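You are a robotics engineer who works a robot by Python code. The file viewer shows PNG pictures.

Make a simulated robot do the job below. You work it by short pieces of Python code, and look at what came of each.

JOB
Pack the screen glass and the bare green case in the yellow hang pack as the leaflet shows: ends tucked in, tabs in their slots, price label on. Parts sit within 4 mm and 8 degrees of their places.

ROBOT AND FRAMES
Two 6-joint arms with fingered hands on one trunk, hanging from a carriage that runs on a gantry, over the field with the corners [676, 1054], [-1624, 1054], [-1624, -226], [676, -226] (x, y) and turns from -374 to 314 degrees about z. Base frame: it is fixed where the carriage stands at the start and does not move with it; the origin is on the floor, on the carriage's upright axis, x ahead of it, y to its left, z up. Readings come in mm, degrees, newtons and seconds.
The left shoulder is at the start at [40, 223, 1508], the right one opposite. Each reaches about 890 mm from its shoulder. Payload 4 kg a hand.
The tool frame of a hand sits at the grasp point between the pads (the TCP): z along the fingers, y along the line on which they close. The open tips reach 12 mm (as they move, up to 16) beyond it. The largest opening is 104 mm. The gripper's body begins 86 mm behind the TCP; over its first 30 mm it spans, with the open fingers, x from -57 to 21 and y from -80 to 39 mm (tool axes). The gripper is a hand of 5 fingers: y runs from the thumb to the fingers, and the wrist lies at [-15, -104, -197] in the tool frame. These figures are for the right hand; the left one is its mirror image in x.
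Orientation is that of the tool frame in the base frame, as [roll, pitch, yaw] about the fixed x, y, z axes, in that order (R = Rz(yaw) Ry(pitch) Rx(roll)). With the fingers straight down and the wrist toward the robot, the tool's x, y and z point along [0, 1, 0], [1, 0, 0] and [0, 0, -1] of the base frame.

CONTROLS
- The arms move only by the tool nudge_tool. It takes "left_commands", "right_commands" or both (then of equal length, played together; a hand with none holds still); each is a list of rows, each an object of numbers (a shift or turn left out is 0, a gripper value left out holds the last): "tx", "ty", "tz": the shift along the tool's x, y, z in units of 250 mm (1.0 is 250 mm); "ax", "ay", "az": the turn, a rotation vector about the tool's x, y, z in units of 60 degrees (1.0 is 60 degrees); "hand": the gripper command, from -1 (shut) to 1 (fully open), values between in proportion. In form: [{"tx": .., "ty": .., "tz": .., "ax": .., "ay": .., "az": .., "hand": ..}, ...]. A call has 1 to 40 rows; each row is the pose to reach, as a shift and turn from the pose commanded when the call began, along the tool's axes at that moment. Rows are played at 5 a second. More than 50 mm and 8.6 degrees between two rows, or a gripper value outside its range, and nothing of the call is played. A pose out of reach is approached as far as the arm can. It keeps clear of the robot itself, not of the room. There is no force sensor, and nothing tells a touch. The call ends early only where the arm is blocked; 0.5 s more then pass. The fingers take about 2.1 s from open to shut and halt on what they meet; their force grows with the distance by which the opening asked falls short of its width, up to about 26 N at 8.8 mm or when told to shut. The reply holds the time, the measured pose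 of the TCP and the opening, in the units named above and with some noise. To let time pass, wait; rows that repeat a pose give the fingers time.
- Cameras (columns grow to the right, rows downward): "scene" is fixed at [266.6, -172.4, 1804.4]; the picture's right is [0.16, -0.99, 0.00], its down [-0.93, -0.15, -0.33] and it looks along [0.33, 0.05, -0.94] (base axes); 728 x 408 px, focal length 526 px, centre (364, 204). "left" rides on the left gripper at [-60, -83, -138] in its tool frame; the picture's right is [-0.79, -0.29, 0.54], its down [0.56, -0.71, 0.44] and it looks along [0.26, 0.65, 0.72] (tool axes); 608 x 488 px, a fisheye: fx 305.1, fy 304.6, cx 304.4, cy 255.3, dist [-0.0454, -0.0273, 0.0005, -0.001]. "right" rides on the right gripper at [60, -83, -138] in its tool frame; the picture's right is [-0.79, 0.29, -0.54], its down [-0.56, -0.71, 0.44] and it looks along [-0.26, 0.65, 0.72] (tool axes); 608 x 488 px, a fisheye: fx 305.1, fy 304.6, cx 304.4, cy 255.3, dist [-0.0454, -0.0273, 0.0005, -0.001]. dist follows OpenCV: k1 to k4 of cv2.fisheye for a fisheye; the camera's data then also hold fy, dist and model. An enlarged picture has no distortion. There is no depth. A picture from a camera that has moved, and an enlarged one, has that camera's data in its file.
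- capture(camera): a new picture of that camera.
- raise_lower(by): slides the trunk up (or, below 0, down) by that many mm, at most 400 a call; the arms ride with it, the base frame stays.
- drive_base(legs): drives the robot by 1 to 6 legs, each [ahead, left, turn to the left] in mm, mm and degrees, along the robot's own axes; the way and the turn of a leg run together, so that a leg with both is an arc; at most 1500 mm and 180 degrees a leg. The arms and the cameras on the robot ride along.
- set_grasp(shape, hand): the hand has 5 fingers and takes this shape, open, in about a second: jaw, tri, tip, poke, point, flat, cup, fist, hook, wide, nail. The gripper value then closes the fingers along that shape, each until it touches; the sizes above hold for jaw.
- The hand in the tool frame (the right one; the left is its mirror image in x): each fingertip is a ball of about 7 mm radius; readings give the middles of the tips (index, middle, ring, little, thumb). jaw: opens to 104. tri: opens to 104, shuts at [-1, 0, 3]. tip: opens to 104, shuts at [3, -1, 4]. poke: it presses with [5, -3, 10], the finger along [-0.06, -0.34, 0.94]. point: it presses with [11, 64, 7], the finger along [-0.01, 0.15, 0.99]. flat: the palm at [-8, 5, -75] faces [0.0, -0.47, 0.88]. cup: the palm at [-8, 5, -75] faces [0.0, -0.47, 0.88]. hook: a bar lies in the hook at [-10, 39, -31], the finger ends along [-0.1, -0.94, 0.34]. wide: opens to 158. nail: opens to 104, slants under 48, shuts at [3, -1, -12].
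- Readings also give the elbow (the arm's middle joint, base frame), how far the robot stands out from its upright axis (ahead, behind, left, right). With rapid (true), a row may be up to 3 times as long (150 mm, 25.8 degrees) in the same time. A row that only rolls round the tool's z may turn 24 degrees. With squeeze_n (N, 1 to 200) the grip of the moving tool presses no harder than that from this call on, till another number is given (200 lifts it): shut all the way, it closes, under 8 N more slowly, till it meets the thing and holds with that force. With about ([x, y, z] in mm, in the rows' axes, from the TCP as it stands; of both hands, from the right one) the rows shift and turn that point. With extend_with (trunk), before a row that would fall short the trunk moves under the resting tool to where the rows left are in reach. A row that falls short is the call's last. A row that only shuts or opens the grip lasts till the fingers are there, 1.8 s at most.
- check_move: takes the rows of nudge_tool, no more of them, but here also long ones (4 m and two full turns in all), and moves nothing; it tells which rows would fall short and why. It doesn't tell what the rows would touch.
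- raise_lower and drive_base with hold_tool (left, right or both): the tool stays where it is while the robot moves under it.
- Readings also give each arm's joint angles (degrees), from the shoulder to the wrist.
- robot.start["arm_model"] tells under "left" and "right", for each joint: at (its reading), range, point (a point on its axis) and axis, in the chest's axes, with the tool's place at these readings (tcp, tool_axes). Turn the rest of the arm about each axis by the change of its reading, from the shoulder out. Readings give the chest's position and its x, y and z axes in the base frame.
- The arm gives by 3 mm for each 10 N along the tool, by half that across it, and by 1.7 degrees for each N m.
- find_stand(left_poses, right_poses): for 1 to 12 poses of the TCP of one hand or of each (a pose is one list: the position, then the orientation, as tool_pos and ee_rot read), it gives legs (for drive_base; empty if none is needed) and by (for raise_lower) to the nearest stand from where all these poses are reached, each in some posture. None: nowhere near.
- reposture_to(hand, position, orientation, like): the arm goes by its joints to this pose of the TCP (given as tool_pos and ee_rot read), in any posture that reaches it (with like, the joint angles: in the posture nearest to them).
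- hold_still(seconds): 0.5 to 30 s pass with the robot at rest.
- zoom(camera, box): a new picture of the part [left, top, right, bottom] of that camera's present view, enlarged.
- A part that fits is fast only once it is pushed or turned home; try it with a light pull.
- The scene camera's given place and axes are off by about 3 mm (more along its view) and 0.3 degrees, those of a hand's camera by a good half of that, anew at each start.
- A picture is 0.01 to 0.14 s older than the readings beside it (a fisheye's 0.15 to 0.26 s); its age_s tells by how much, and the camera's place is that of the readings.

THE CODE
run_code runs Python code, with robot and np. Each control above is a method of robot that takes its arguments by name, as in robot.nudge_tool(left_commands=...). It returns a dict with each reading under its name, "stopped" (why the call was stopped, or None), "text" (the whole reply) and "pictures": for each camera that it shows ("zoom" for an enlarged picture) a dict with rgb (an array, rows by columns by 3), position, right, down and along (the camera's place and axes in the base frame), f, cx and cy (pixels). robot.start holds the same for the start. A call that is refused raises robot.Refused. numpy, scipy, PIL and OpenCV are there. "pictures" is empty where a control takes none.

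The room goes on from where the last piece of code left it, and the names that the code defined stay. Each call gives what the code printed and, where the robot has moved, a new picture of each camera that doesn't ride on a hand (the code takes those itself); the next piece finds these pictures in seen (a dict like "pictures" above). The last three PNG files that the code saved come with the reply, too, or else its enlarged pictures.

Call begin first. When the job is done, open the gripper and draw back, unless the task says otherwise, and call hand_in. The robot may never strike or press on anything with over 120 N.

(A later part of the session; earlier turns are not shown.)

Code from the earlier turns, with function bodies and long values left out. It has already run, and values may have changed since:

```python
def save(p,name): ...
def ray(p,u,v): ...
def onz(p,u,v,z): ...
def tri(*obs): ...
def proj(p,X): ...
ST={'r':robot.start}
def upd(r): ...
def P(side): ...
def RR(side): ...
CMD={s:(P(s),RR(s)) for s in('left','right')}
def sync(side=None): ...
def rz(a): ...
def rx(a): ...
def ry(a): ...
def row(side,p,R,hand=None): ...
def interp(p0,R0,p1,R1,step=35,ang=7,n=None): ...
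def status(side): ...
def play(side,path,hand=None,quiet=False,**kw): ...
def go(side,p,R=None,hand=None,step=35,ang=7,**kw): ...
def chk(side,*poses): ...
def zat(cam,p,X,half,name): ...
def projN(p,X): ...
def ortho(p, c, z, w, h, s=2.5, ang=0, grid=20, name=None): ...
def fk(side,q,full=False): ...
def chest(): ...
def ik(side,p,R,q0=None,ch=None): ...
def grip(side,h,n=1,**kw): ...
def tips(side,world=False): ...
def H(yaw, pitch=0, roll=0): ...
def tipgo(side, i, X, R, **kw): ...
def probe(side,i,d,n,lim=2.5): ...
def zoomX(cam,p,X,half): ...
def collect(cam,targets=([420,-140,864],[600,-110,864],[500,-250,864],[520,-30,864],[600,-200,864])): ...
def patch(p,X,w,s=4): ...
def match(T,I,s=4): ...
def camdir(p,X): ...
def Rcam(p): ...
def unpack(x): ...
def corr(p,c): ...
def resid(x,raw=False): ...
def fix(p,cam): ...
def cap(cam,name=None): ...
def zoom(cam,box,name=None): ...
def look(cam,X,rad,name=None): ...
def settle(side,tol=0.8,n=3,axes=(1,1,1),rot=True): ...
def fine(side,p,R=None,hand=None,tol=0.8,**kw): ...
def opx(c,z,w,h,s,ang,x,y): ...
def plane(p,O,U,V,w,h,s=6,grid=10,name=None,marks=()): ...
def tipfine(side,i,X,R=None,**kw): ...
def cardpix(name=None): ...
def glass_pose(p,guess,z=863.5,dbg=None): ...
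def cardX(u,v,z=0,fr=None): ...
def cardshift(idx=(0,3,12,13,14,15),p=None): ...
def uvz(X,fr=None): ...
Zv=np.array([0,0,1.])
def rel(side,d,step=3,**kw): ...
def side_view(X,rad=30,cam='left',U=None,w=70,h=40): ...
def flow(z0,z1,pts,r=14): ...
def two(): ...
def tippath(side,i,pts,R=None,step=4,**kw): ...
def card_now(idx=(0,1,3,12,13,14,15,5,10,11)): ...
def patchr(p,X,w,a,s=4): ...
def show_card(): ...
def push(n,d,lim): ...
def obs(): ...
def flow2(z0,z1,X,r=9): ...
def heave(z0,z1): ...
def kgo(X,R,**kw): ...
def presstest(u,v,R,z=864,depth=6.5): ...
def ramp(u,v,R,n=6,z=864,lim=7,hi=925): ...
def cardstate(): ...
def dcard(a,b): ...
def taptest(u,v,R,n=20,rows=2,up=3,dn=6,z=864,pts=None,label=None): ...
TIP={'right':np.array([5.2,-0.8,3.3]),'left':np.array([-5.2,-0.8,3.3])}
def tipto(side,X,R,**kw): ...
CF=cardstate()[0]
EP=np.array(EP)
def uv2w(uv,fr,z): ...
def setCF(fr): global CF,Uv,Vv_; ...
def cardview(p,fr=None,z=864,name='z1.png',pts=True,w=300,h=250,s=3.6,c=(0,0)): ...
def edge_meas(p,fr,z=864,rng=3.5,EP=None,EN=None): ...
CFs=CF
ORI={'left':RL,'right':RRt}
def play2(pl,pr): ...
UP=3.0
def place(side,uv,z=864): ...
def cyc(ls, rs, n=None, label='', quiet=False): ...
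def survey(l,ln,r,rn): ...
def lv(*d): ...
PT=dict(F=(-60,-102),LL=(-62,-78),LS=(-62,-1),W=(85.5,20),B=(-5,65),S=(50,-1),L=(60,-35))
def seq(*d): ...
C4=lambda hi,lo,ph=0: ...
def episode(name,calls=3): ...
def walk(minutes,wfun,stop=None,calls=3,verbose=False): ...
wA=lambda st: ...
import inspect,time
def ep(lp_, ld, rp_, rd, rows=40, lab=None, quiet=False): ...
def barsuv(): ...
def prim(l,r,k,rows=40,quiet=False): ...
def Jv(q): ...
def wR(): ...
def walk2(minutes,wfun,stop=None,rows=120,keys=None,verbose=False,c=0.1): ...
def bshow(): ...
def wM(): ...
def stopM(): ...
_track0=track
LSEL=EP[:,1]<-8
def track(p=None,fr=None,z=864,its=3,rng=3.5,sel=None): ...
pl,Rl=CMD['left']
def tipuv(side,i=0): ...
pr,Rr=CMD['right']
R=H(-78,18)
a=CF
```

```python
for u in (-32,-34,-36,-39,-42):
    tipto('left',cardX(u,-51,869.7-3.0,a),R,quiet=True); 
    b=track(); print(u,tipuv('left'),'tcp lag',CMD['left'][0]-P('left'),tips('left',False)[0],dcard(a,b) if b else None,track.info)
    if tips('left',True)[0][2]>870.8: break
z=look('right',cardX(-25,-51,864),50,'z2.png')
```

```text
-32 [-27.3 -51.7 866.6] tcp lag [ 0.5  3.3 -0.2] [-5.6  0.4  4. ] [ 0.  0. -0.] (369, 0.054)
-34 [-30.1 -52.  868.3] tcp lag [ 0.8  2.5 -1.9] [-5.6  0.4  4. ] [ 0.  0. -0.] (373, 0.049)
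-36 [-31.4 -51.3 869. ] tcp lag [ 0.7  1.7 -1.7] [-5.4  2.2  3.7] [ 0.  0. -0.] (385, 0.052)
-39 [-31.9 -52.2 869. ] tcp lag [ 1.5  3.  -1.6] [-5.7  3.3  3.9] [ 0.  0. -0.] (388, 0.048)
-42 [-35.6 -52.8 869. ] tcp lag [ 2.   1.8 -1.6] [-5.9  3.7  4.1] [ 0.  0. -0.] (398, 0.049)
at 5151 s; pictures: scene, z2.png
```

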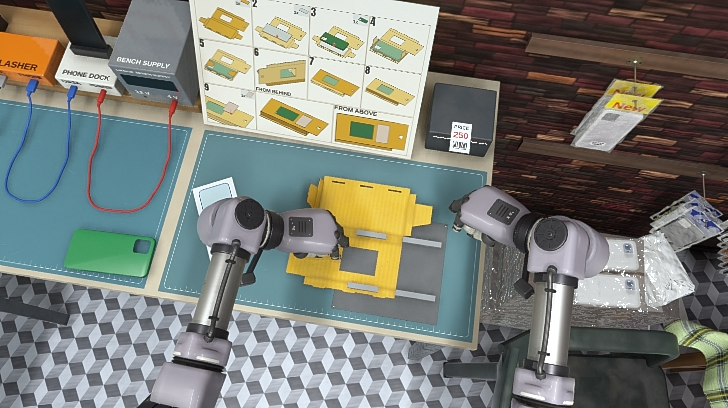

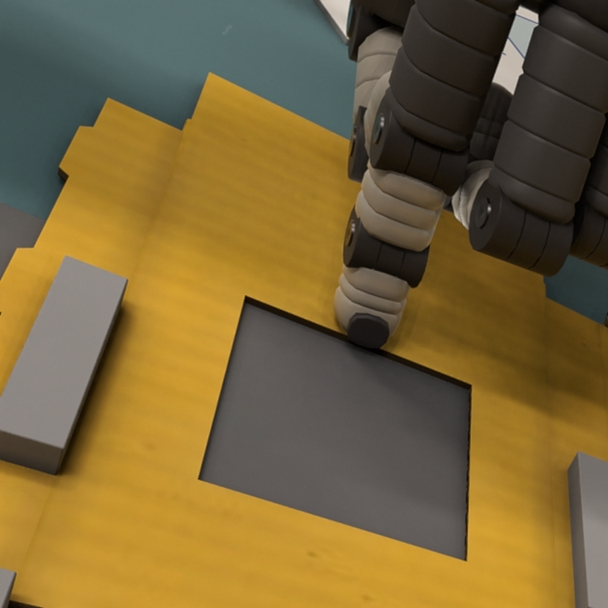

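```python
p,R=CMD['left']; go('left',p+np.array([0,0,20]),R,quiet=True)
PT.update({'S':(63,-1),'L':(60,-50),'FR':(63,-102),'LL':(-62,-52)})
R=ORI['right']
for k in ('S','L','FR'): print(k,ik('right',cardX(*PT[k],872)-R.apply(TIP['right']),R)[0])
for l,r,ks in (('F','S',('l','r','180','90','270','lon','ron')),('F','L',('r','180','90','270','lon')),('LL','S',('180','90','270','ron'))):
    for k in ks:
        if prim(l,r,k) is None: raise SystemExit
bshow()
```

```text
S [ 16.2  -6.8   0.   72.3  45.  -65.  -72.8]
L [  7.2  -8.3   0.   84.   42.7 -67.5 -71.5]
FR [ -1.7  -9.1   0.   94.2  42.  -69.4 -71.5]
F S l                                        [ 1.1 -8.  -3.4] | st [-39.  -11.1  35.7] | real 7 12
F S r                                        [-0.3  4.   2.3] | st [-39.1 -11.1  35.8] | real 7 12
F S 180                                      [3.5 1.2 0.6] | st [-39.  -11.1  35.8] | real 7 11
F S 90                                       [-0.1 11.   2. ] | st [-39.1 -11.   35.8] | real 6 10
F S 270                                      [ 3.1 -9.8 -2.3] | st [-39.  -11.   35.8] | real 7 13
F S lon                                      [  3.5 -21.5  -3.3] | st [-38.9 -11.2  35.7] | real 7 11
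F S ron                                      [ 0.3 17.8  0.4] | st [-39.  -11.   35.7] | real 7 12
F L r                                        [-2.4 -4.   1.1] | st [-39.  -11.1  35.8] | real 7 11
F L 180                                      [-0.5  4.7  0. ] | st [-39.  -11.1  35.8] | real 7 12
F L 90                                       [-1.9 10.5  2.5] | st [-39.1 -11.   35.8] | real 8 12
F L 270                                      [ 1.4 16.7 -0.5] | st [-39.1 -10.9  35.8] | real 8 13
F L lon                                      [ 1.3  2.7 -0.8] | st [-39.1 -10.9  35.8] | real 9 15
LL S 180                                     [  3.1 -14.1  -2.8] | st [-39.1 -10.9  35.7] | real 8 14
LL S 90                                      [  1.6 -12.5  -1.2] | st [-39.  -11.   35.7] | real 7 11
LL S 270                                     [ 0.1 11.2  3. ] | st [-39.  -10.9  35.8] | real 15 21
LL S ron                                     [  1.3  -5.9 -19.1] | st [-39.  -11.   35.6] | real 12 17
bar1 [  -7.1 -105.4] [ 48.2 -95.3] bar2 [ 78.2 -95.3] bar3 [-7.4 -6.5] [48.1  3.6] bar4 [78.1  3.6] [150.1  -6.3]
at 5328 s; pictures: scene, 4440_zoom.png, 4449_zoom.png, 4457_zoom.png
```

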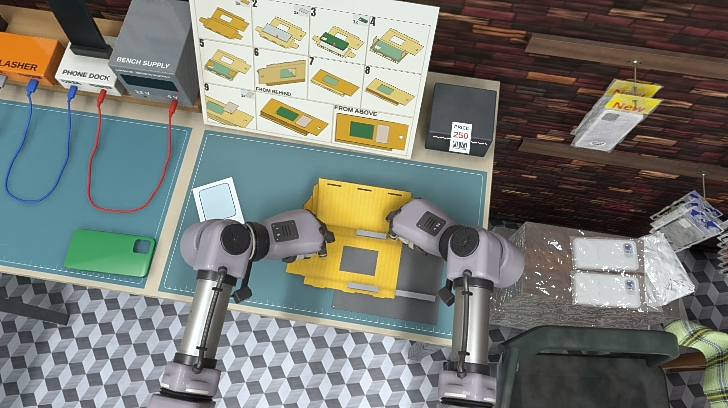

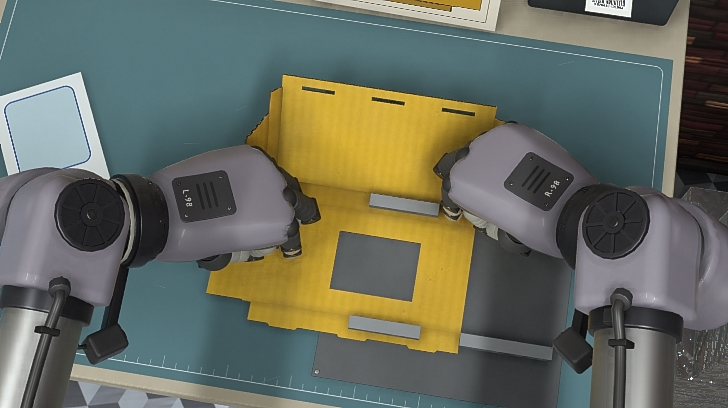

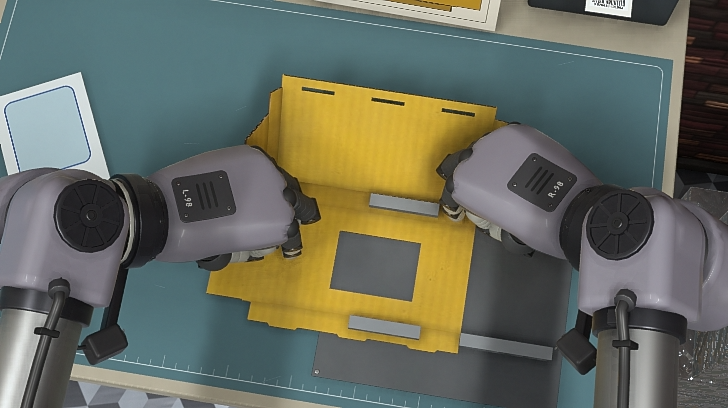

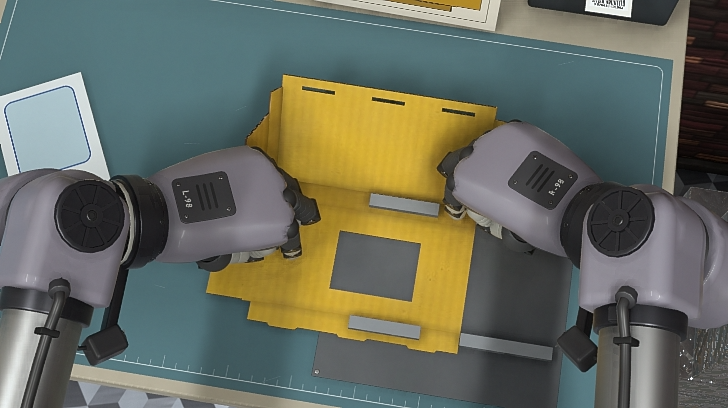

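```python
pl,Rl=CMD['left']; pr,Rr=CMD['right']
go('left',pl+np.array([-10,0,30]),Rl,quiet=True); go('right',pr+np.array([-25,0,40]),Rr,quiet=True)
go('left',pl+np.array([-10,150,60]),Rl,quiet=True); go('right',pr+np.array([-25,-130,60]),Rr,quiet=True); upd(robot.hold_still(seconds=0.5))
b=track(); print(track.info,dcard(CFs,b),b); setCF(b); cardview(track.p,pts=False,z=864,name='z0.png'); bshow()
z=look('right',cardX(20,20,874),110,'z1.png'); z=look('left',cardX(0,10,874),130,'z2.png')
```

```text
(479, 0.03) [-39.  -11.   35.6] (array([ 535.9, -129.9]), np.float64(-0.051120826883984664))
bar1 [  -7.1 -105.4] [ 48.2 -95.4] bar2 [ 78.2 -95.3] bar3 [-7.4 -6.5] [48.1  3.5] bar4 [78.1  3.6] [150.1  -6.4]
at 5333 s; pictures: scene, z0.png, z1.png, z2.png
```

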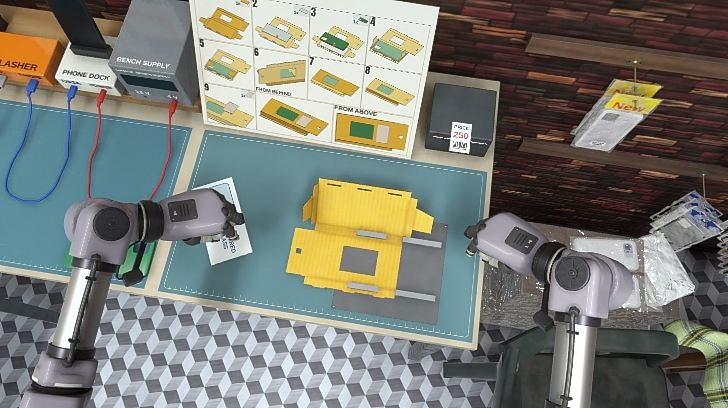

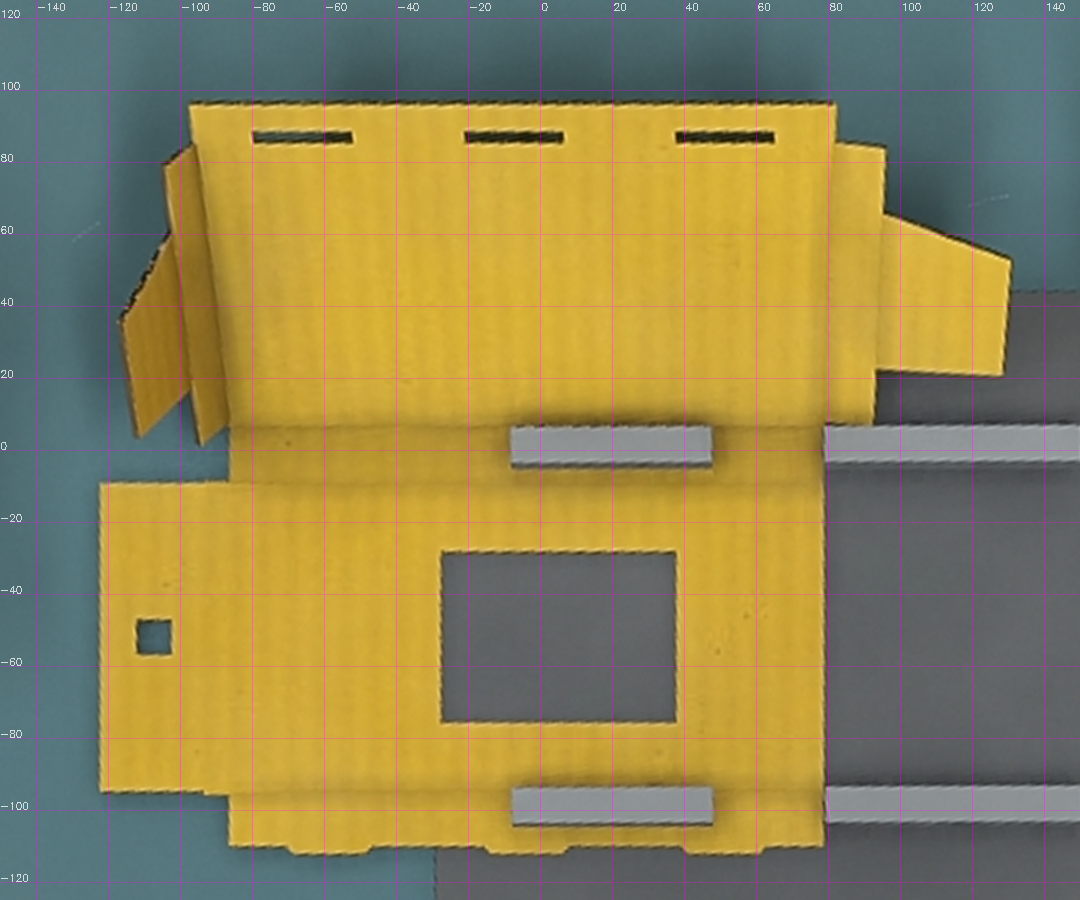

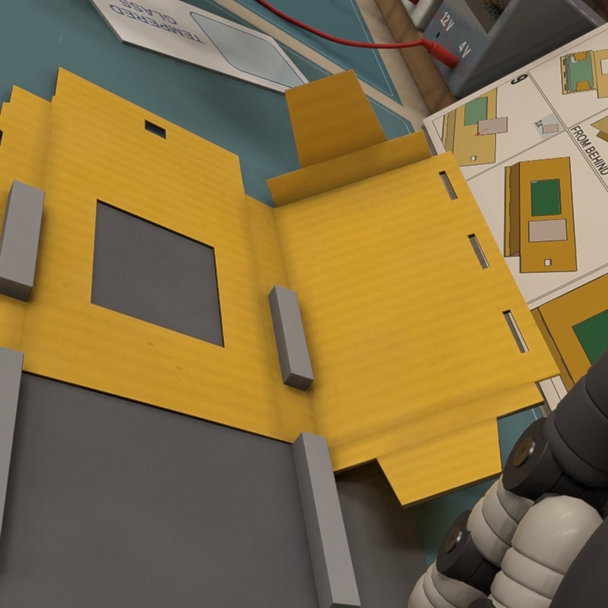

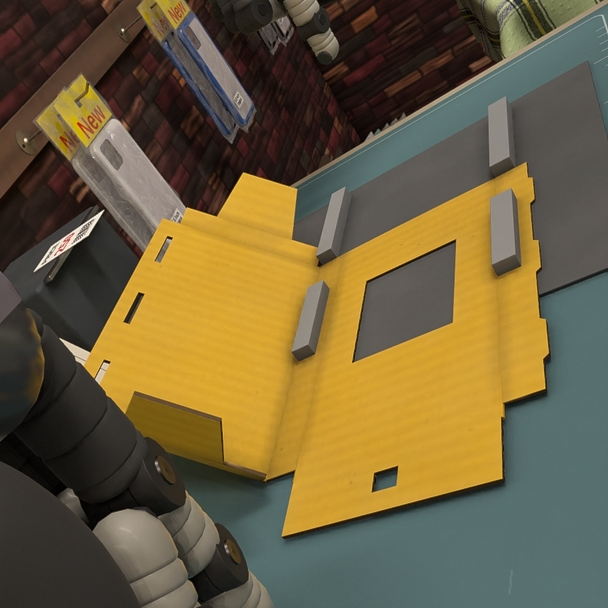

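```python
R=H(90,0)
for y in (-320,-250,-200,-165): print(y,ik('right',np.array([545,y,864.]),R)[0])
go('right',[545,-330,940],R,quiet=True)
upd(robot.set_grasp(shape='fist',hand='right')); sync('right'); print(tips('right',False))
grip('right',-1,3); print(tips('right',False))
z=look('left',[545,-290,920],130,'z2.png')
```

```text
-320 [ 34.3   1.4   0.   48.   38.4 -84.5 -95.4]
-250 [ 33.7  -5.6   0.   48.7  32.6 -81.9 -91.6]
-200 [ 34.6 -10.5   0.   46.1  28.7 -78.6 -89.5]
-165 [ 35.9 -13.8   0.   42.7  26.4 -75.6 -88.2]
[[  6.8  -6.8 -52.7]
 [ -9.3  -8.  -51.7]
 [-25.8  -9.4 -59.1]
 [-41.9 -11.  -61. ]
 [ 21.6  20.2 -20.2]]
[[  6.8  -5.4 -57.4]
 [ -9.5  -7.4 -57.6]
 [-26.   -8.7 -62.1]
 [-41.9 -11.4 -67.4]
 [ 19.7  18.3 -18.7]]
at 5337 s; pictures: scene, z2.png
```

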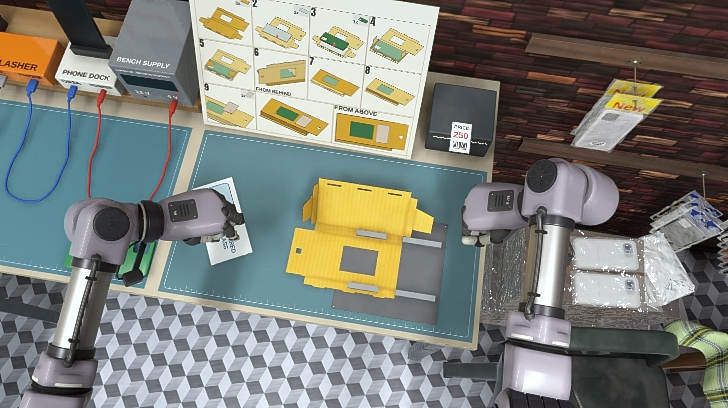

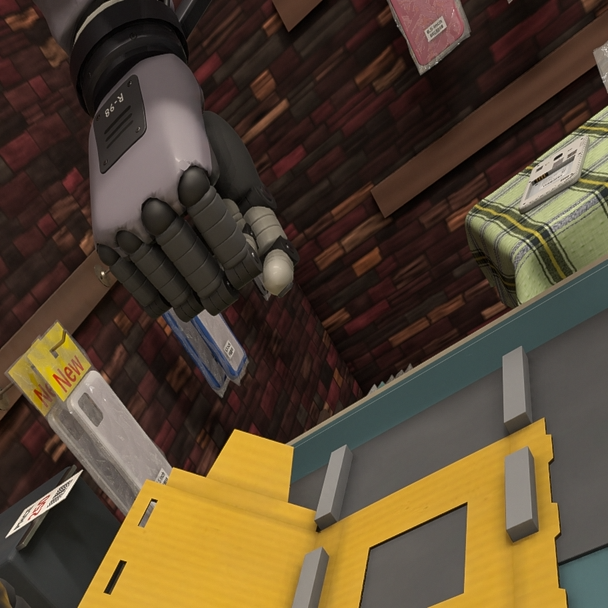

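```python
upd(robot.set_grasp(shape='hook',hand='right')); sync('right'); grip('right',-1,10); print(tips('right',False))
R=H(90,18); print(np.round(R.apply(tips('right',False)),1), R.apply([-10,19,-30]))
for y in (-320,-250,-200,-165): print(y,ik('right',np.array([569,y,850.]),R)[0])
go('right',[569,-310,900],R,quiet=True); upd(robot.hold_still(seconds=0.5))
z=look('left',[560,-290,920],110,'z2.png')
```

```text
[[  7.    0.9 -61.8]
 [ -9.7  -0.6 -64.1]
 [-27.1  -2.3 -63.6]
 [-43.9  -1.8 -65.1]
 [ 38.6  53.1 -43.6]]
[[ -7.  -18.2  59.1]
 [  9.7 -20.4  60.8]
 [ 27.1 -21.8  59.8]
 [ 43.9 -21.8  61.4]
 [-38.6  37.   57.9]] [10.   8.8 34.4]
-320 [  46.     6.8    0.    20.2   59.4  -77.3 -114. ]
-250 [  46.1    0.9    0.    19.8   57.2  -73.6 -111.1]
-200 [  46.2   -3.4    0.    19.4   55.3  -70.2 -109. ]
-165 [  46.2   -6.5    0.    19.2   53.9  -67.6 -107.5]
t: 5344.3
left_tool_pos: [478.3, 83.5, 935.5]
left_ee_rot: [162.1, 0.2, 25.1]
left_grip_width: 0.1
left_shape: poke
left_fingertips: [[-4.8, 0.1, 3.2], [9.8, -4.0, -47.1], [26.5, -6.5, -54.6], [42.1, -8.7, -62.0], [-6.1, -3.7, -40.9]]
left_joint angles: [5.7, 18.0, 0.0, 94.1, 67.8, -74.8, -66.2]
left_elbow: [106.1, 191.4, 1117.3]
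right_tool_pos: [567.1, -311.2, 901.9]
right_ee_rot: [163.3, -0.2, -180.0]
right_grip_width: 0.2
right_shape: hook
right_fingertips: [[7.0, -1.4, -65.4], [-9.6, -3.5, -68.1], [-27.6, -2.6, -67.9], [-44.1, -1.8, -68.9], [38.6, 53.1, -43.6]]
right_joint angles: [49.0, 6.5, 0.0, 22.0, 58.1, -84.1, -108.7]
right_elbow: [321.0, -399.0, 1232.7]
right hand out of reach, approached as far as the arm can: row 3 (row 3: the arm is stretched; short by 4.0 mm and 1.0 degrees)
right joints allow a turn about the tool's z of: [0.0, 0.0]
trunk travel left (down, up): [-610.0, 190.0]
robot x, y, heading: [2.6, -139.7, -0.2]
stands out: [639.0, 94.0, 426.0, 384.0]
chest position: [4.8, -137.0, 1436.8]
chest axes: [[1.0, -0.001, -0.0003], [0.001, 1.0, 0.0], [0.0003, 0.0, 1.0]]
at 5345 s; pictures: scene, z2.png
```

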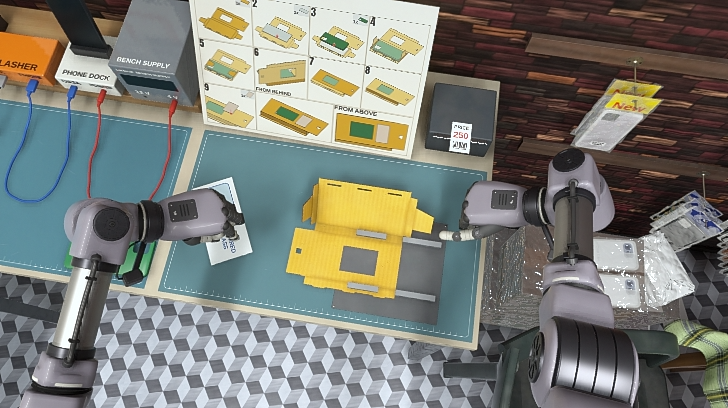

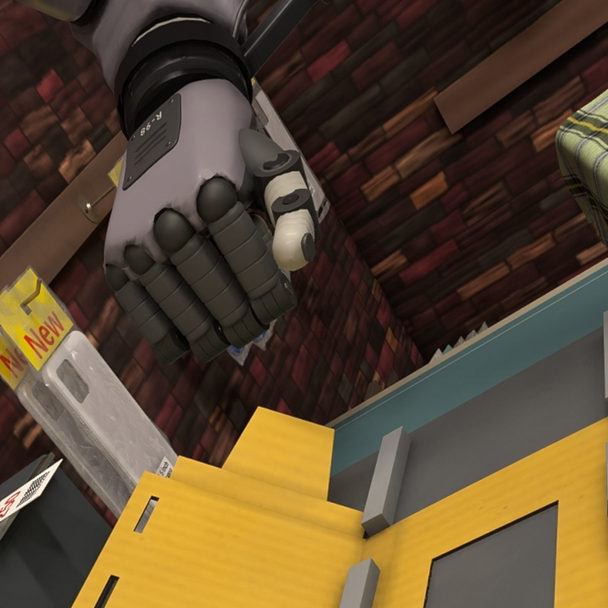

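```python
sync(); upd(robot.set_grasp(shape='fist',hand='right')); sync('right'); grip('right',-1,4)
upd(robot.raise_lower(by=-50,hold_tool='both')); sync()
upd(robot.drive_base(legs=[[10,50,0]],hold_tool='both')); sync(); print(ST['r']['text'][-420:])
R=H(90,18)
for y in (-320,-250,-200,-165,-130): print(y,ik('right',np.array([571,y,858.]),R)[0])
go('right',[571,-300,900],R,quiet=True); go('right',[571,-300,859],R,quiet=True,step=15); settle('right'); print(tips('right',True))
go('right',[571,-275,859],R,quiet=True,step=10); upd(robot.hold_still(seconds=0.5))
z=look('left',[560,-240,895],80,'z2.png')
```

```text
8.0], [-25.8, -9.4, -62.9], [-42.3, -11.0, -66.6], [19.4, 18.5, -20.4]]
right_joint angles: [37.3, 12.5, 0.0, 52.5, 63.4, -96.6, -94.0]
right_elbow: [283.2, -384.8, 1139.8]
trunk travel left (down, up): [-560.0, 240.0]
robot x, y, heading: [13.3, -90.8, -0.0]
stands out: [615.0, 94.0, 373.0, 430.0]
chest position: [13.9, -87.8, 1386.5]
chest axes: [[1.0, -0.001, -0.0001], [0.001, 1.0, -0.0002], [0.0001, 0.0002, 1.0]]
-320 [  49.7   12.     0.    20.6   61.3  -87.8 -112.3]
-250 [  40.9    6.1    0.    38.8   59.4  -88.1 -101. ]
-200 [ 38.6   1.3   0.   43.6  56.2 -86.3 -97. ]
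-165 [ 38.1  -2.1   0.   44.5  53.7 -84.5 -95.3]
-130 [ 38.2  -5.6   0.   43.8  51.2 -82.3 -94.1]
[[ 565.2 -322.5  912.1]
 [ 581.8 -325.8  912. ]
 [ 597.1 -329.2  916.1]
 [ 613.6 -331.9  919.1]
 [ 551.9 -289.3  884.5]]
at 5354 s; pictures: scene, z2.png
```

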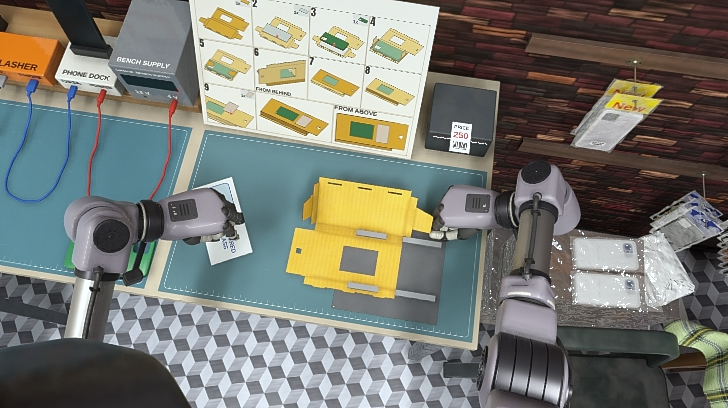

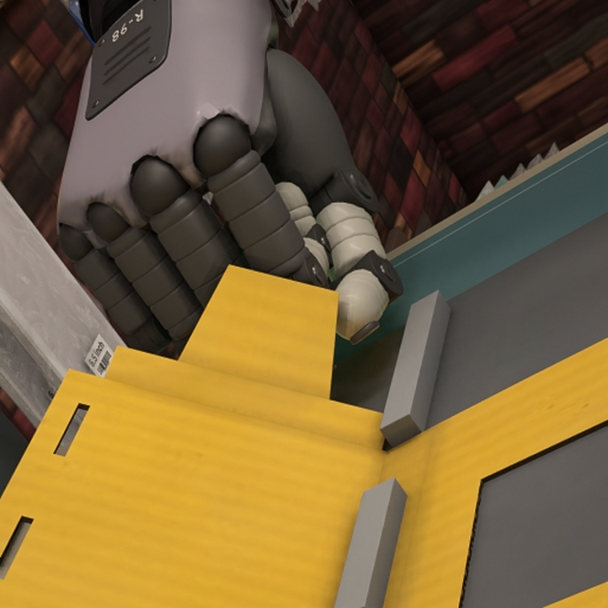

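```python
a=CF
probe('right',1,[-0.0,5,0],9,lim=3.0)
z=look('left',[560,-220,895],80,'z2.png'); print(dcard(a,track()))
```

```text
start [ 582.1 -298.8  912. ] e0 1.5
0 tip [ 581.3 -295.2  912.1] lag -1.4 finger [0. 0. 0.]
1 tip [ 583.1 -291.3  913.4] lag -2.6 finger [0. 0. 0.]
2 tip [ 581.4 -284.9  912.8] lag -1.2 finger [0. 0. 0.]
3 tip [ 580.9 -280.9  911.3] lag -2.3 finger [0. 0. 0.]
4 tip [ 581.5 -274.9  912.1] lag -1.1 finger [0. 0. 0.]
5 tip [ 581.9 -270.2  913.6] lag -1.4 finger [0. 0. 0.]
6 tip [ 580.9 -266.2  914.3] lag -2.4 finger [0. 0. 0.]
7 tip [ 581.1 -266.6  914.2] lag -6.9 finger [ 0.2 -0.8  0.1]
[-0. -0.  0.]
at 5360 s; pictures: scene, z2.png
```

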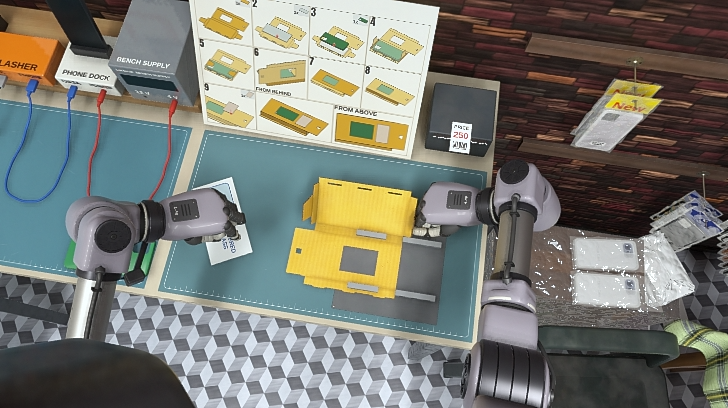

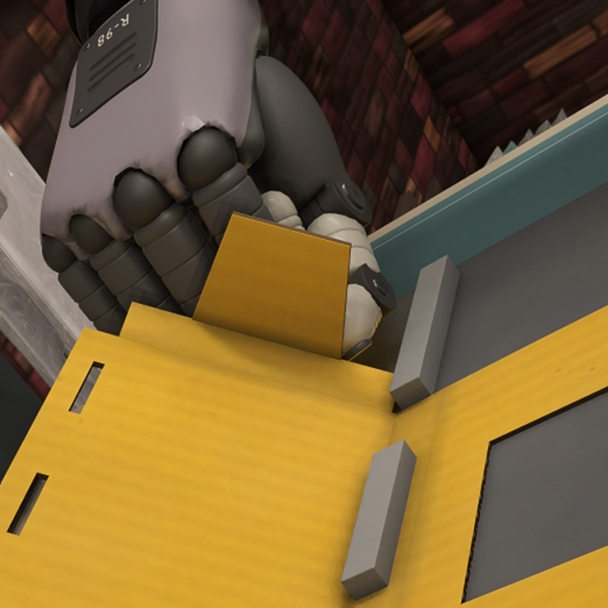

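```python
def lagr(): return P('right')-CMD['right'][0]
for k in range(3):
    p,R=CMD['right']; play('right',[(p+np.array([0,2.0,0]),R)],quiet=True); upd(robot.hold_still(seconds=0.5))
    b=track(); d=dcard(a,b); print(k,'lag',lagr(),np.degrees((RR('right')*R.inv()).as_rotvec()),'card',d*1000,track.info)
    if abs(d[0])>0.5 or lagr()[1]<-11: break
z=look('left',[560,-220,895],80,'z2.png')
```

```text
0 lag [-0.2 -9.6  2.5] [ 0.6 -0.  -0.1] card [-37.2  -8.7  30.6] (479, 0.03)
1 lag [ -0.1 -11.5   2.5] [ 0.7 -0.1 -0.1] card [-62.7 -10.4  48.4] (479, 0.031)
at 5362 s; pictures: scene, z2.png
```

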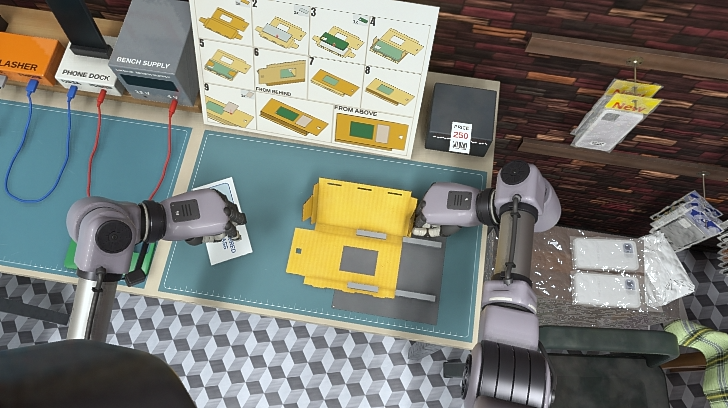

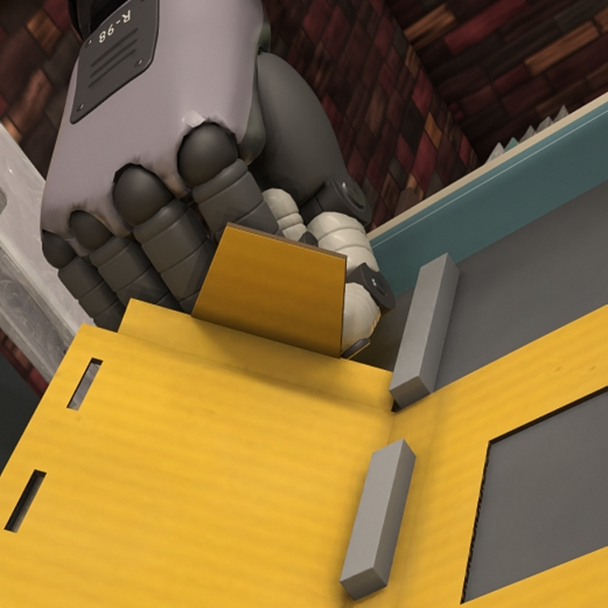

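```python
PT['LL']=(-62,-80)
def ep1(lp_,ld,rows=40,lab=None,quiet=False):
    ORI['left']=H(-65,18); place('left',PT[lp_] if isinstance(lp_,str) else lp_)
    a=track(); p,R=CMD['left']
    ok=play('left',[(p-Zv*(UP+ld[k%len(ld)]),R) for k in range(rows-1)]+[(p,R)],quiet=True)
    upd(robot.hold_still(seconds=0.5)); b=track(fr=a); setCF(b); d=dcard(a,b)*1000/(0.2*rows)
    if not quiet: print(lp_,ld,d,'lag',lagr(),track.info)
    return d
setCF(track())
ep1('F',[9,9,-2.5,-2.5]); ep1('LL',[9,9,-2.5,-2.5]); ep1('LL',[9,9,-2.5,-2.5]); bshow()
a=track(); upd(robot.hold_still(seconds=8)); print('creep',dcard(a,track())*1000/8)
```

```text
t: 5364.6
left_tool_pos: [447.6, -31.9, 907.1]
left_ee_rot: [161.9, 0.3, 25.0]
left_grip_width: 0.1
left_shape: poke
left_fingertips: [[-4.8, 0.1, 3.2], [9.8, -4.0, -47.1], [26.5, -6.5, -54.6], [42.1, -8.7, -62.0], [-6.1, -3.7, -40.9]]
left_joint angles: [-1.0, -10.9, 0.0, 108.2, 38.8, -83.1, -63.6]
left_elbow: [79.8, 72.9, 1046.5]
left hand out of reach, approached as far as the arm can: row 6 (row 6: the arm would meet the robot's body; short by 11.0 mm and 0.0 degrees)
right_tool_pos: [571.4, -242.6, 861.0]
right_ee_rot: [161.4, 0.2, 179.8]
right_grip_width: 0.1
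right_shape: fist
right_fingertips: [[7.1, -4.4, -58.0], [-10.4, -7.3, -57.0], [-25.8, -9.4, -62.9], [-42.3, -11.0, -66.6], [19.5, 18.7, -19.3]]
right_joint angles: [39.8, 5.3, 0.0, 41.0, 59.7, -88.0, -99.8]
right_elbow: [298.2, -342.2, 1140.7]
left joints allow a turn about the tool's z of: [60.0, 0.0]
trunk travel left (down, up): [-560.0, 240.0]
robot x, y, heading: [13.3, -90.7, -0.0]
stands out: [619.0, 94.0, 286.0, 367.0]
chest position: [14.8, -91.2, 1386.8]
chest axes: [[1.0, -0.0011, 0.0], [0.0011, 1.0, -0.0026], [0.0, 0.0026, 1.0]]
F [9, 9, -2.5, -2.5] [-20.1  -4.1  16.3] lag [ -0.1 -11.7   2.1] (409, 0.033)
t: 5374.2
left_tool_pos: [447.9, -35.9, 905.4]
left_ee_rot: [162.0, 0.3, 25.1]
left_grip_width: 0.1
left_shape: poke
left_fingertips: [[-4.8, 0.1, 3.2], [9.8, -4.0, -47.1], [26.5, -6.5, -54.6], [42.1, -8.7, -62.0], [-6.1, -3.7, -40.9]]
left_joint angles: [-1.2, -11.6, 0.0, 107.8, 38.1, -82.8, -64.1]
left_elbow: [77.9, 64.9, 1048.6]
left hand out of reach, approached as far as the arm can: row 2 (row 2: the arm would meet the robot's body; short by 15.0 mm and 0.0 degrees)
right_tool_pos: [571.0, -242.6, 861.0]
right_ee_rot: [161.7, 0.0, -179.9]
right_grip_width: 0.1
right_shape: fist
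right_fingertips: [[7.1, -4.4, -58.0], [-10.4, -7.3, -57.0], [-25.8, -9.4, -62.9], [-42.3, -11.0, -66.6], [18.7, 17.6, -20.3]]
right_joint angles: [39.9, 5.2, 0.0, 40.9, 59.3, -88.2, -99.8]
right_elbow: [294.3, -342.3, 1143.2]
left joints allow a turn about the tool's z of: [50.0, 0.0]
trunk travel left (down, up): [-560.0, 240.0]
robot x, y, heading: [13.4, -90.7, -0.0]
stands out: [619.0, 94.0, 286.0, 366.0]
chest position: [14.8, -91.3, 1386.8]
chest axes: [[1.0, -0.001, 0.0], [0.001, 1.0, -0.0026], [0.0, 0.0026, 1.0]]
LL [9, 9, -2.5, -2.5] [-18.3  -3.2  12.9] lag [ -0.4 -11.3   2.2] (409, 0.035)
t: 5383.7
left_tool_pos: [448.7, -34.8, 905.4]
left_ee_rot: [162.0, 0.3, 25.1]
left_grip_width: 0.1
left_shape: poke
left_fingertips: [[-4.8, 0.1, 3.2], [9.8, -4.0, -47.1], [26.5, -6.5, -54.6], [42.1, -8.7, -62.0], [-6.1, -3.7, -40.9]]
left_joint angles: [-0.8, -11.6, 0.0, 107.2, 38.1, -82.6, -64.2]
left_elbow: [78.7, 66.7, 1046.8]
left hand out of reach, approached as far as the arm can: row 2 (row 2: the arm would meet the robot's body; short by 15.0 mm and 0.0 degrees)
right_tool_pos: [570.6, -242.3, 861.2]
right_ee_rot: [161.7, 0.1, -179.8]
right_grip_width: 0.1
right_shape: fist
right_fingertips: [[7.1, -4.4, -58.0], [-10.4, -7.3, -57.0], [-25.8, -9.4, -62.9], [-42.3, -11.0, -66.6], [18.7, 17.6, -20.3]]
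right_joint angles: [40.0, 5.2, 0.0, 41.0, 59.2, -88.3, -99.8]
right_elbow: [296.6, -344.1, 1144.4]
left joints allow a turn about the tool's z of: [50.0, 0.0]
trunk travel left (down, up): [-560.0, 240.0]
robot x, y, heading: [13.3, -90.7, -0.0]
stands out: [619.0, 94.0, 286.0, 366.0]
chest position: [14.7, -91.3, 1386.8]
chest axes: [[1.0, -0.001, -0.0001], [0.001, 1.0, -0.0026], [0.0001, 0.0026, 1.0]]
t: 5387.9
left_tool_pos: [448.0, -36.3, 899.7]
left_ee_rot: [162.0, 0.3, 25.1]
left_grip_width: 0.1
left_shape: poke
left_fingertips: [[-4.8, 0.1, 3.2], [9.8, -4.0, -47.1], [26.5, -6.5, -54.6], [42.1, -8.7, -62.0], [-6.1, -3.7, -40.9]]
left_joint angles: [-1.0, -11.6, 0.0, 106.6, 38.2, -81.9, -64.8]
left_elbow: [78.6, 65.1, 1045.9]
left hand out of reach, approached as far as the arm can: row 19 (row 19: the arm would meet the robot's body; short by 4.0 mm and 0.0 degrees)
right_tool_pos: [570.9, -242.1, 861.1]
right_ee_rot: [161.7, 0.1, -179.8]
right_grip_width: 0.1
right_shape: fist
right_fingertips: [[7.1, -4.4, -58.0], [-10.4, -7.3, -57.0], [-25.8, -9.4, -62.9], [-42.3, -11.0, -66.6], [18.7, 17.6, -20.3]]
right_joint angles: [39.9, 5.1, 0.0, 41.0, 59.2, -88.2, -99.8]
right_elbow: [296.6, -344.1, 1144.4]
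left joints allow a turn about the tool's z of: [50.0, 0.0]
trunk travel left (down, up): [-560.0, 240.0]
robot x, y, heading: [13.4, -90.7, -0.0]
stands out: [619.0, 94.0, 286.0, 365.0]
chest position: [14.8, -91.2, 1386.8]
chest axes: [[1.0, -0.001, -0.0001], [0.001, 1.0, -0.0026], [0.0001, 0.0026, 1.0]]
LL [9, 9, -2.5, -2.5] [-10.8  -2.7   7.8] lag [ -0.1 -11.1   2.1] (407, 0.036)
bar1 [  -7.3 -105.2] [ 48.1 -95.6] bar2 [ 78.1 -95.8] bar3 [-6.9 -6.3] [48.7  3.3] bar4 [78.7  3.1] [150.6  -7.3]
creep [-15.3  -2.7  12. ]
at 5396 s; pictures: scene, 4542_zoom.png, 4544_zoom.png, 4547_zoom.png
```

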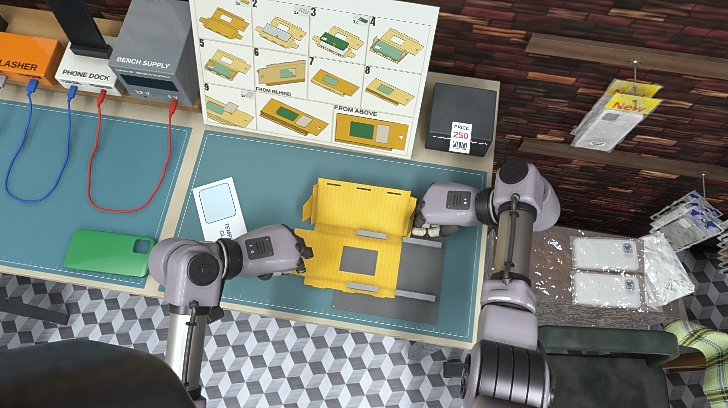

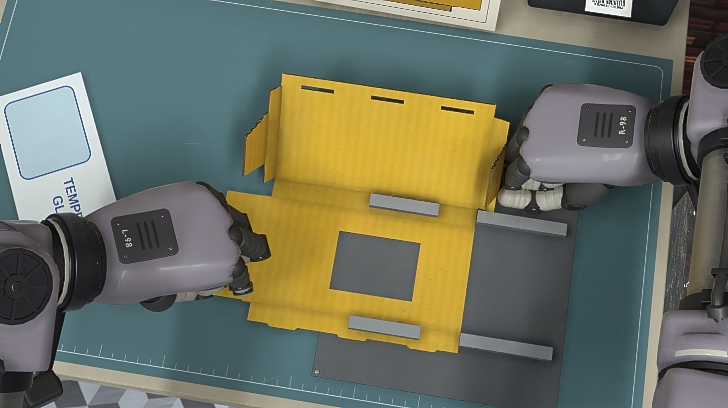

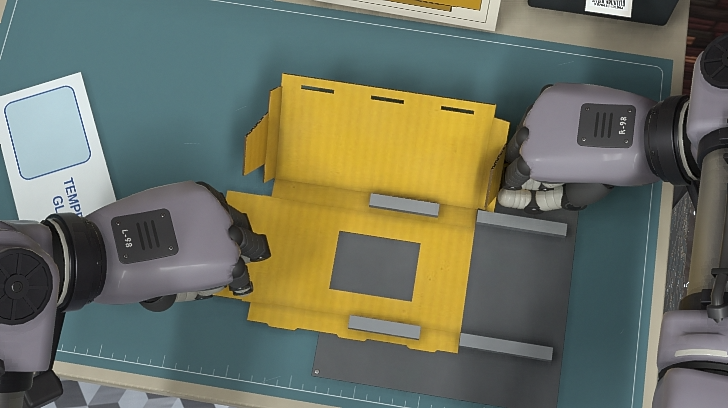

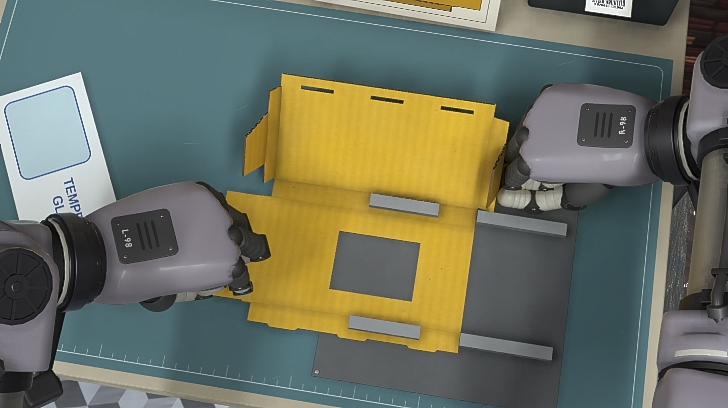

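```python
sync('left')
for yaw in (-80,-90,-100):
  for pit in (18,28):
    R=H(yaw,pit); print(yaw,pit,[np.round(ik('left',cardX(*q,872)-R.apply(TIP['left']),R)[0][[1,3,5]]) for q in ((-72,-102),(-100,-60),(-72,-1))])
```

```text
-80 18 [array([-11.,  97., -89.]), array([ -5.,  89., -88.]), array([ -8.,  73., -83.])]
-80 28 [array([ -5.,  94., -85.]), array([ -0.,  86., -84.]), array([ -3.,  70., -81.])]
-90 18 [array([-10.,  92., -96.]), array([ -5.,  83., -94.]), array([ -7.,  65., -89.])]
-90 28 [array([ -4.,  88., -93.]), array([ -0.,  78., -92.]), array([ -3.,  58., -87.])]
-100 18 [array([ -10.,   85., -103.]), array([  -5.,   75., -101.]), array([ -7.,  53., -93.])]
-100 28 [array([  -5.,   80., -100.]), array([ -1.,  68., -99.]), array([ -3.,  40., -92.])]
at 5396 s; pictures: none, as the robot has not moved
```

```python
ORI['left']=H(-78,28)
def ep1(lp_,ld,rows=40,lab=None,quiet=False):
    place('left',PT[lp_] if isinstance(lp_,str) else lp_)
    a=track(); p,R=CMD['left']
    ok=play('left',[(p-Zv*(UP+ld[k%len(ld)]),R) for k in range(rows-1)]+[(p,R)],quiet=True)
    upd(robot.hold_still(seconds=0.5)); b=track(fr=a); setCF(b); d=dcard(a,b)*1000/(0.2*rows)
    if not quiet: print(lp_,ld,d,'lag',lagr(),track.info)
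    return d if ok else None
PT['F']=(-68,-102); PT['LL']=(-90,-72)
p,R=CMD['left']; go('left',p+np.array([0,10,5]),ORI['left'],quiet=True)
for q in ('F','F','LL','LL'):
    if ep1(q,[9,9,-2.5,-2.5]) is None: break
bshow()
```

```text
F [9, 9, -2.5, -2.5] [-13.4 -10.2   8. ] lag [ -0.4 -10.5   0.9] (385, 0.035)
F [9, 9, -2.5, -2.5] [-14.   -5.8   7.7] lag [ -0.2 -10.2   1. ] (386, 0.035)
LL [9, 9, -2.5, -2.5] [-16.6  13.5   9.6] lag [ -0.3 -10.3   1.2] (403, 0.033)
LL [9, 9, -2.5, -2.5] [-18.8   2.6  13.1] lag [-0.1 -9.   1.9] (402, 0.035)
bar1 [  -7.4 -105.2] [ 48. -96.] bar2 [ 78.  -96.4] bar3 [-6.2 -6.3] [49.5  2.9] bar4 [79.5  2.5] [151.3  -8.6]
at 5441 s; pictures: scene, 4574_zoom.png, 4579_zoom.png, 4583_zoom.png
```

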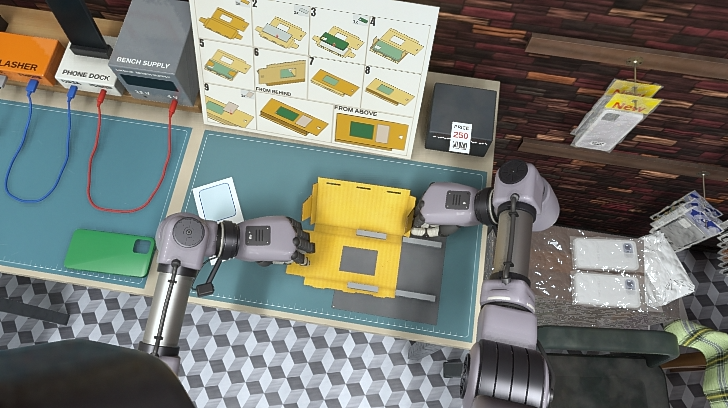

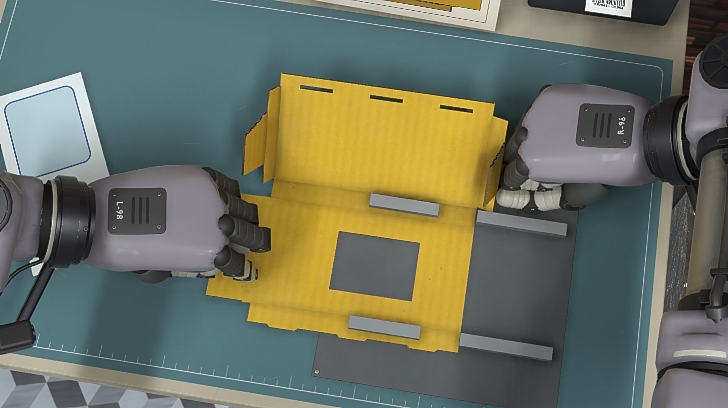

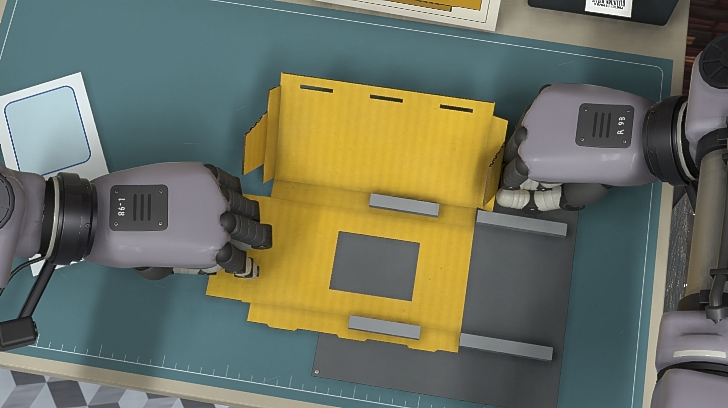

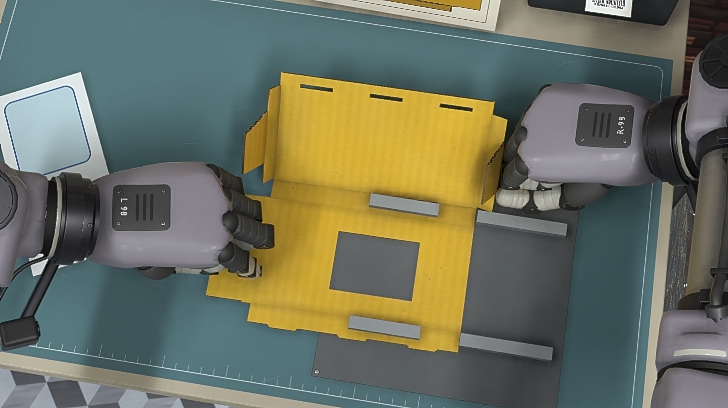

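```python
p,R=CMD['left']; go('left',p+np.array([0,0,30]),R,quiet=True); go('left',[430,230,950],H(-50,18),quiet=True)
CLOG=[]
def creep(minutes,lag=12.5,hold=30,per=2,stop=None,verbose=True):
    t0=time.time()
    while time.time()-t0<minutes*60:
        e=np.mean([-(np.array(upd(robot.hold_still(seconds=0.5))['right_tool_pos'])-CMD['right'][0])[1] for _ in range(2)])
        if e<lag-0.7 or e>lag+1.5:
            p,R=CMD['right']
            if not play('right',[(p+np.array([0,np.clip(lag-e,-2,2.5),0]),R)],quiet=True): break
        a=CF; T0=CLOG[-1][0] if CLOG else ST['r']['t']; t1=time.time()
        for k in range(per):
            r=upd(robot.hold_still(seconds=hold))
        b=track()
        if b is None or track.info[1]>0.2: print('track trouble',track.info); break
        setCF(b); d=dcard(a,b)*1000/(ST['r']['t']-T0); q=barsuv(); CLOG.append((ST['r']['t'],dcard(CFs,CF),d,lagr()))
        if verbose: print('rate',d,'centre',round(d[0]+d[2]*0.89,1),'lag',lagr(),'bar1',q[1][1],'bar3',q[3][3],'real',round(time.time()-t1))
        if abs(lagr()[1])<lag-5: print('load dropped'); break
        if stop and stop(): print('goal'); break
    bshow(); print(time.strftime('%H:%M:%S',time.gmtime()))
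setCF(track()); creep(4)
```

```text
rate [-16.   -0.6   9.9] centre -7.1 lag [-0.5 -9.7  3.4] bar1 [ -7.3 -95.1] bar3 [50.3 -7.6] real 83
rate [-7.5  0.1  3.3] centre -4.5 lag [-0.4  0.2  1.8] bar1 [ -7.2 -95. ] bar3 [50.7 -7.8] real 72
load dropped
bar1 [  -7.5 -105. ] [ 48.1 -96.7] bar2 [ 78.1 -97.5] bar3 [-4.8 -6.2] [51.   2.2] bar4 [81.   1.3] [152.6 -10.8]
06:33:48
at 5567 s; pictures: scene, 4588_zoom.png, 4595_zoom.png, 4602_zoom.png
```

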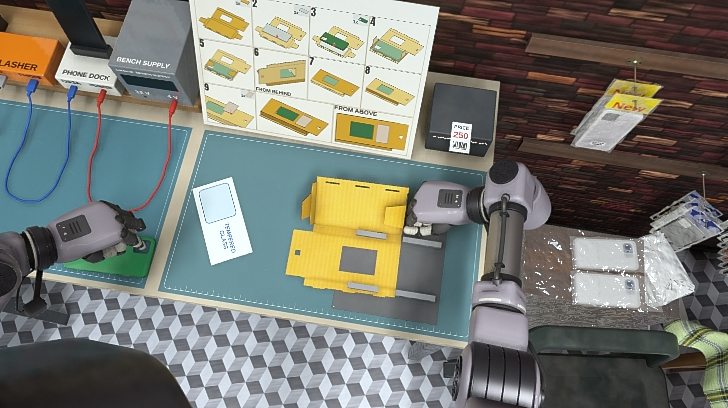

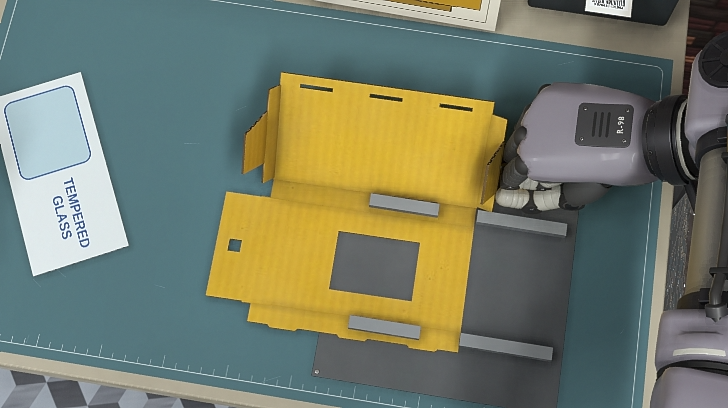

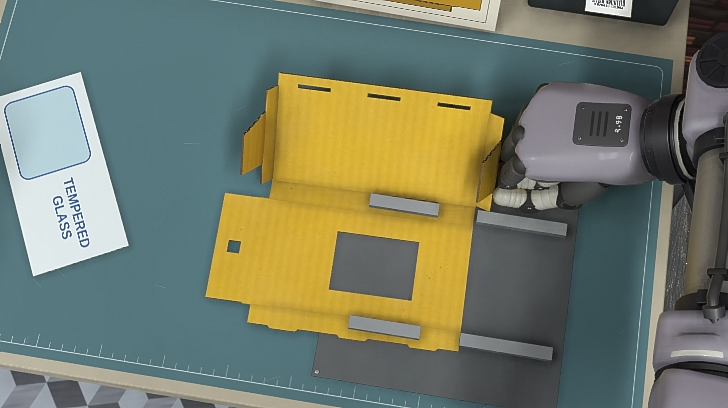

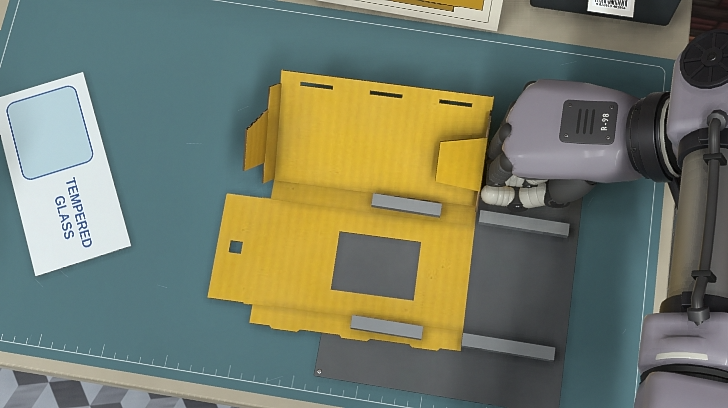

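```python
def setlag(lag,n=6):
    for k in range(n):
        e=np.mean([-(np.array(upd(robot.hold_still(seconds=0.5))['right_tool_pos'])-CMD['right'][0])[1] for _ in range(2)])
        if abs(e-lag)<0.6: break
        p,R=CMD['right']
        if not play('right',[(p+np.array([0,np.clip(lag-e,-4,3),0]),R)],quiet=True): break
    return e
def meas(T=30):
    a=track(); s0=ST['r']['t']; upd(robot.hold_still(seconds=T)); b=track(fr=a); setCF(b); d=dcard(a,b)*1000/T
    print('rate',d,'centre',round(d[0]+d[2]*0.89,1),'lag',lagr()); return d
for L in (4,8,13):
    print(setlag(L)); meas(30)
z=look('left',[560,-215,895],80,'z2.png'); bshow()
```

```text
3.950000000000003
rate [-9.4 -0.4  2.3] centre -7.3 lag [ 0.1 -3.9  1.3]
0.2500000000000284
rate [-0.9  1.9 -0.2] centre -1.1 lag [-0.3 -2.1  1.8]
1.200000000000017
rate [-0.5  0.2 -0.2] centre -0.7 lag [ 0.1 -1.7  2.9]
bar1 [  -7.2 -105.1] [ 48.4 -96.8] bar2 [ 78.4 -97.7] bar3 [-4.4 -6.3] [51.4  2.1] bar4 [81.4  1.1] [153. -11.]
at 5679 s; pictures: scene, z2.png
```

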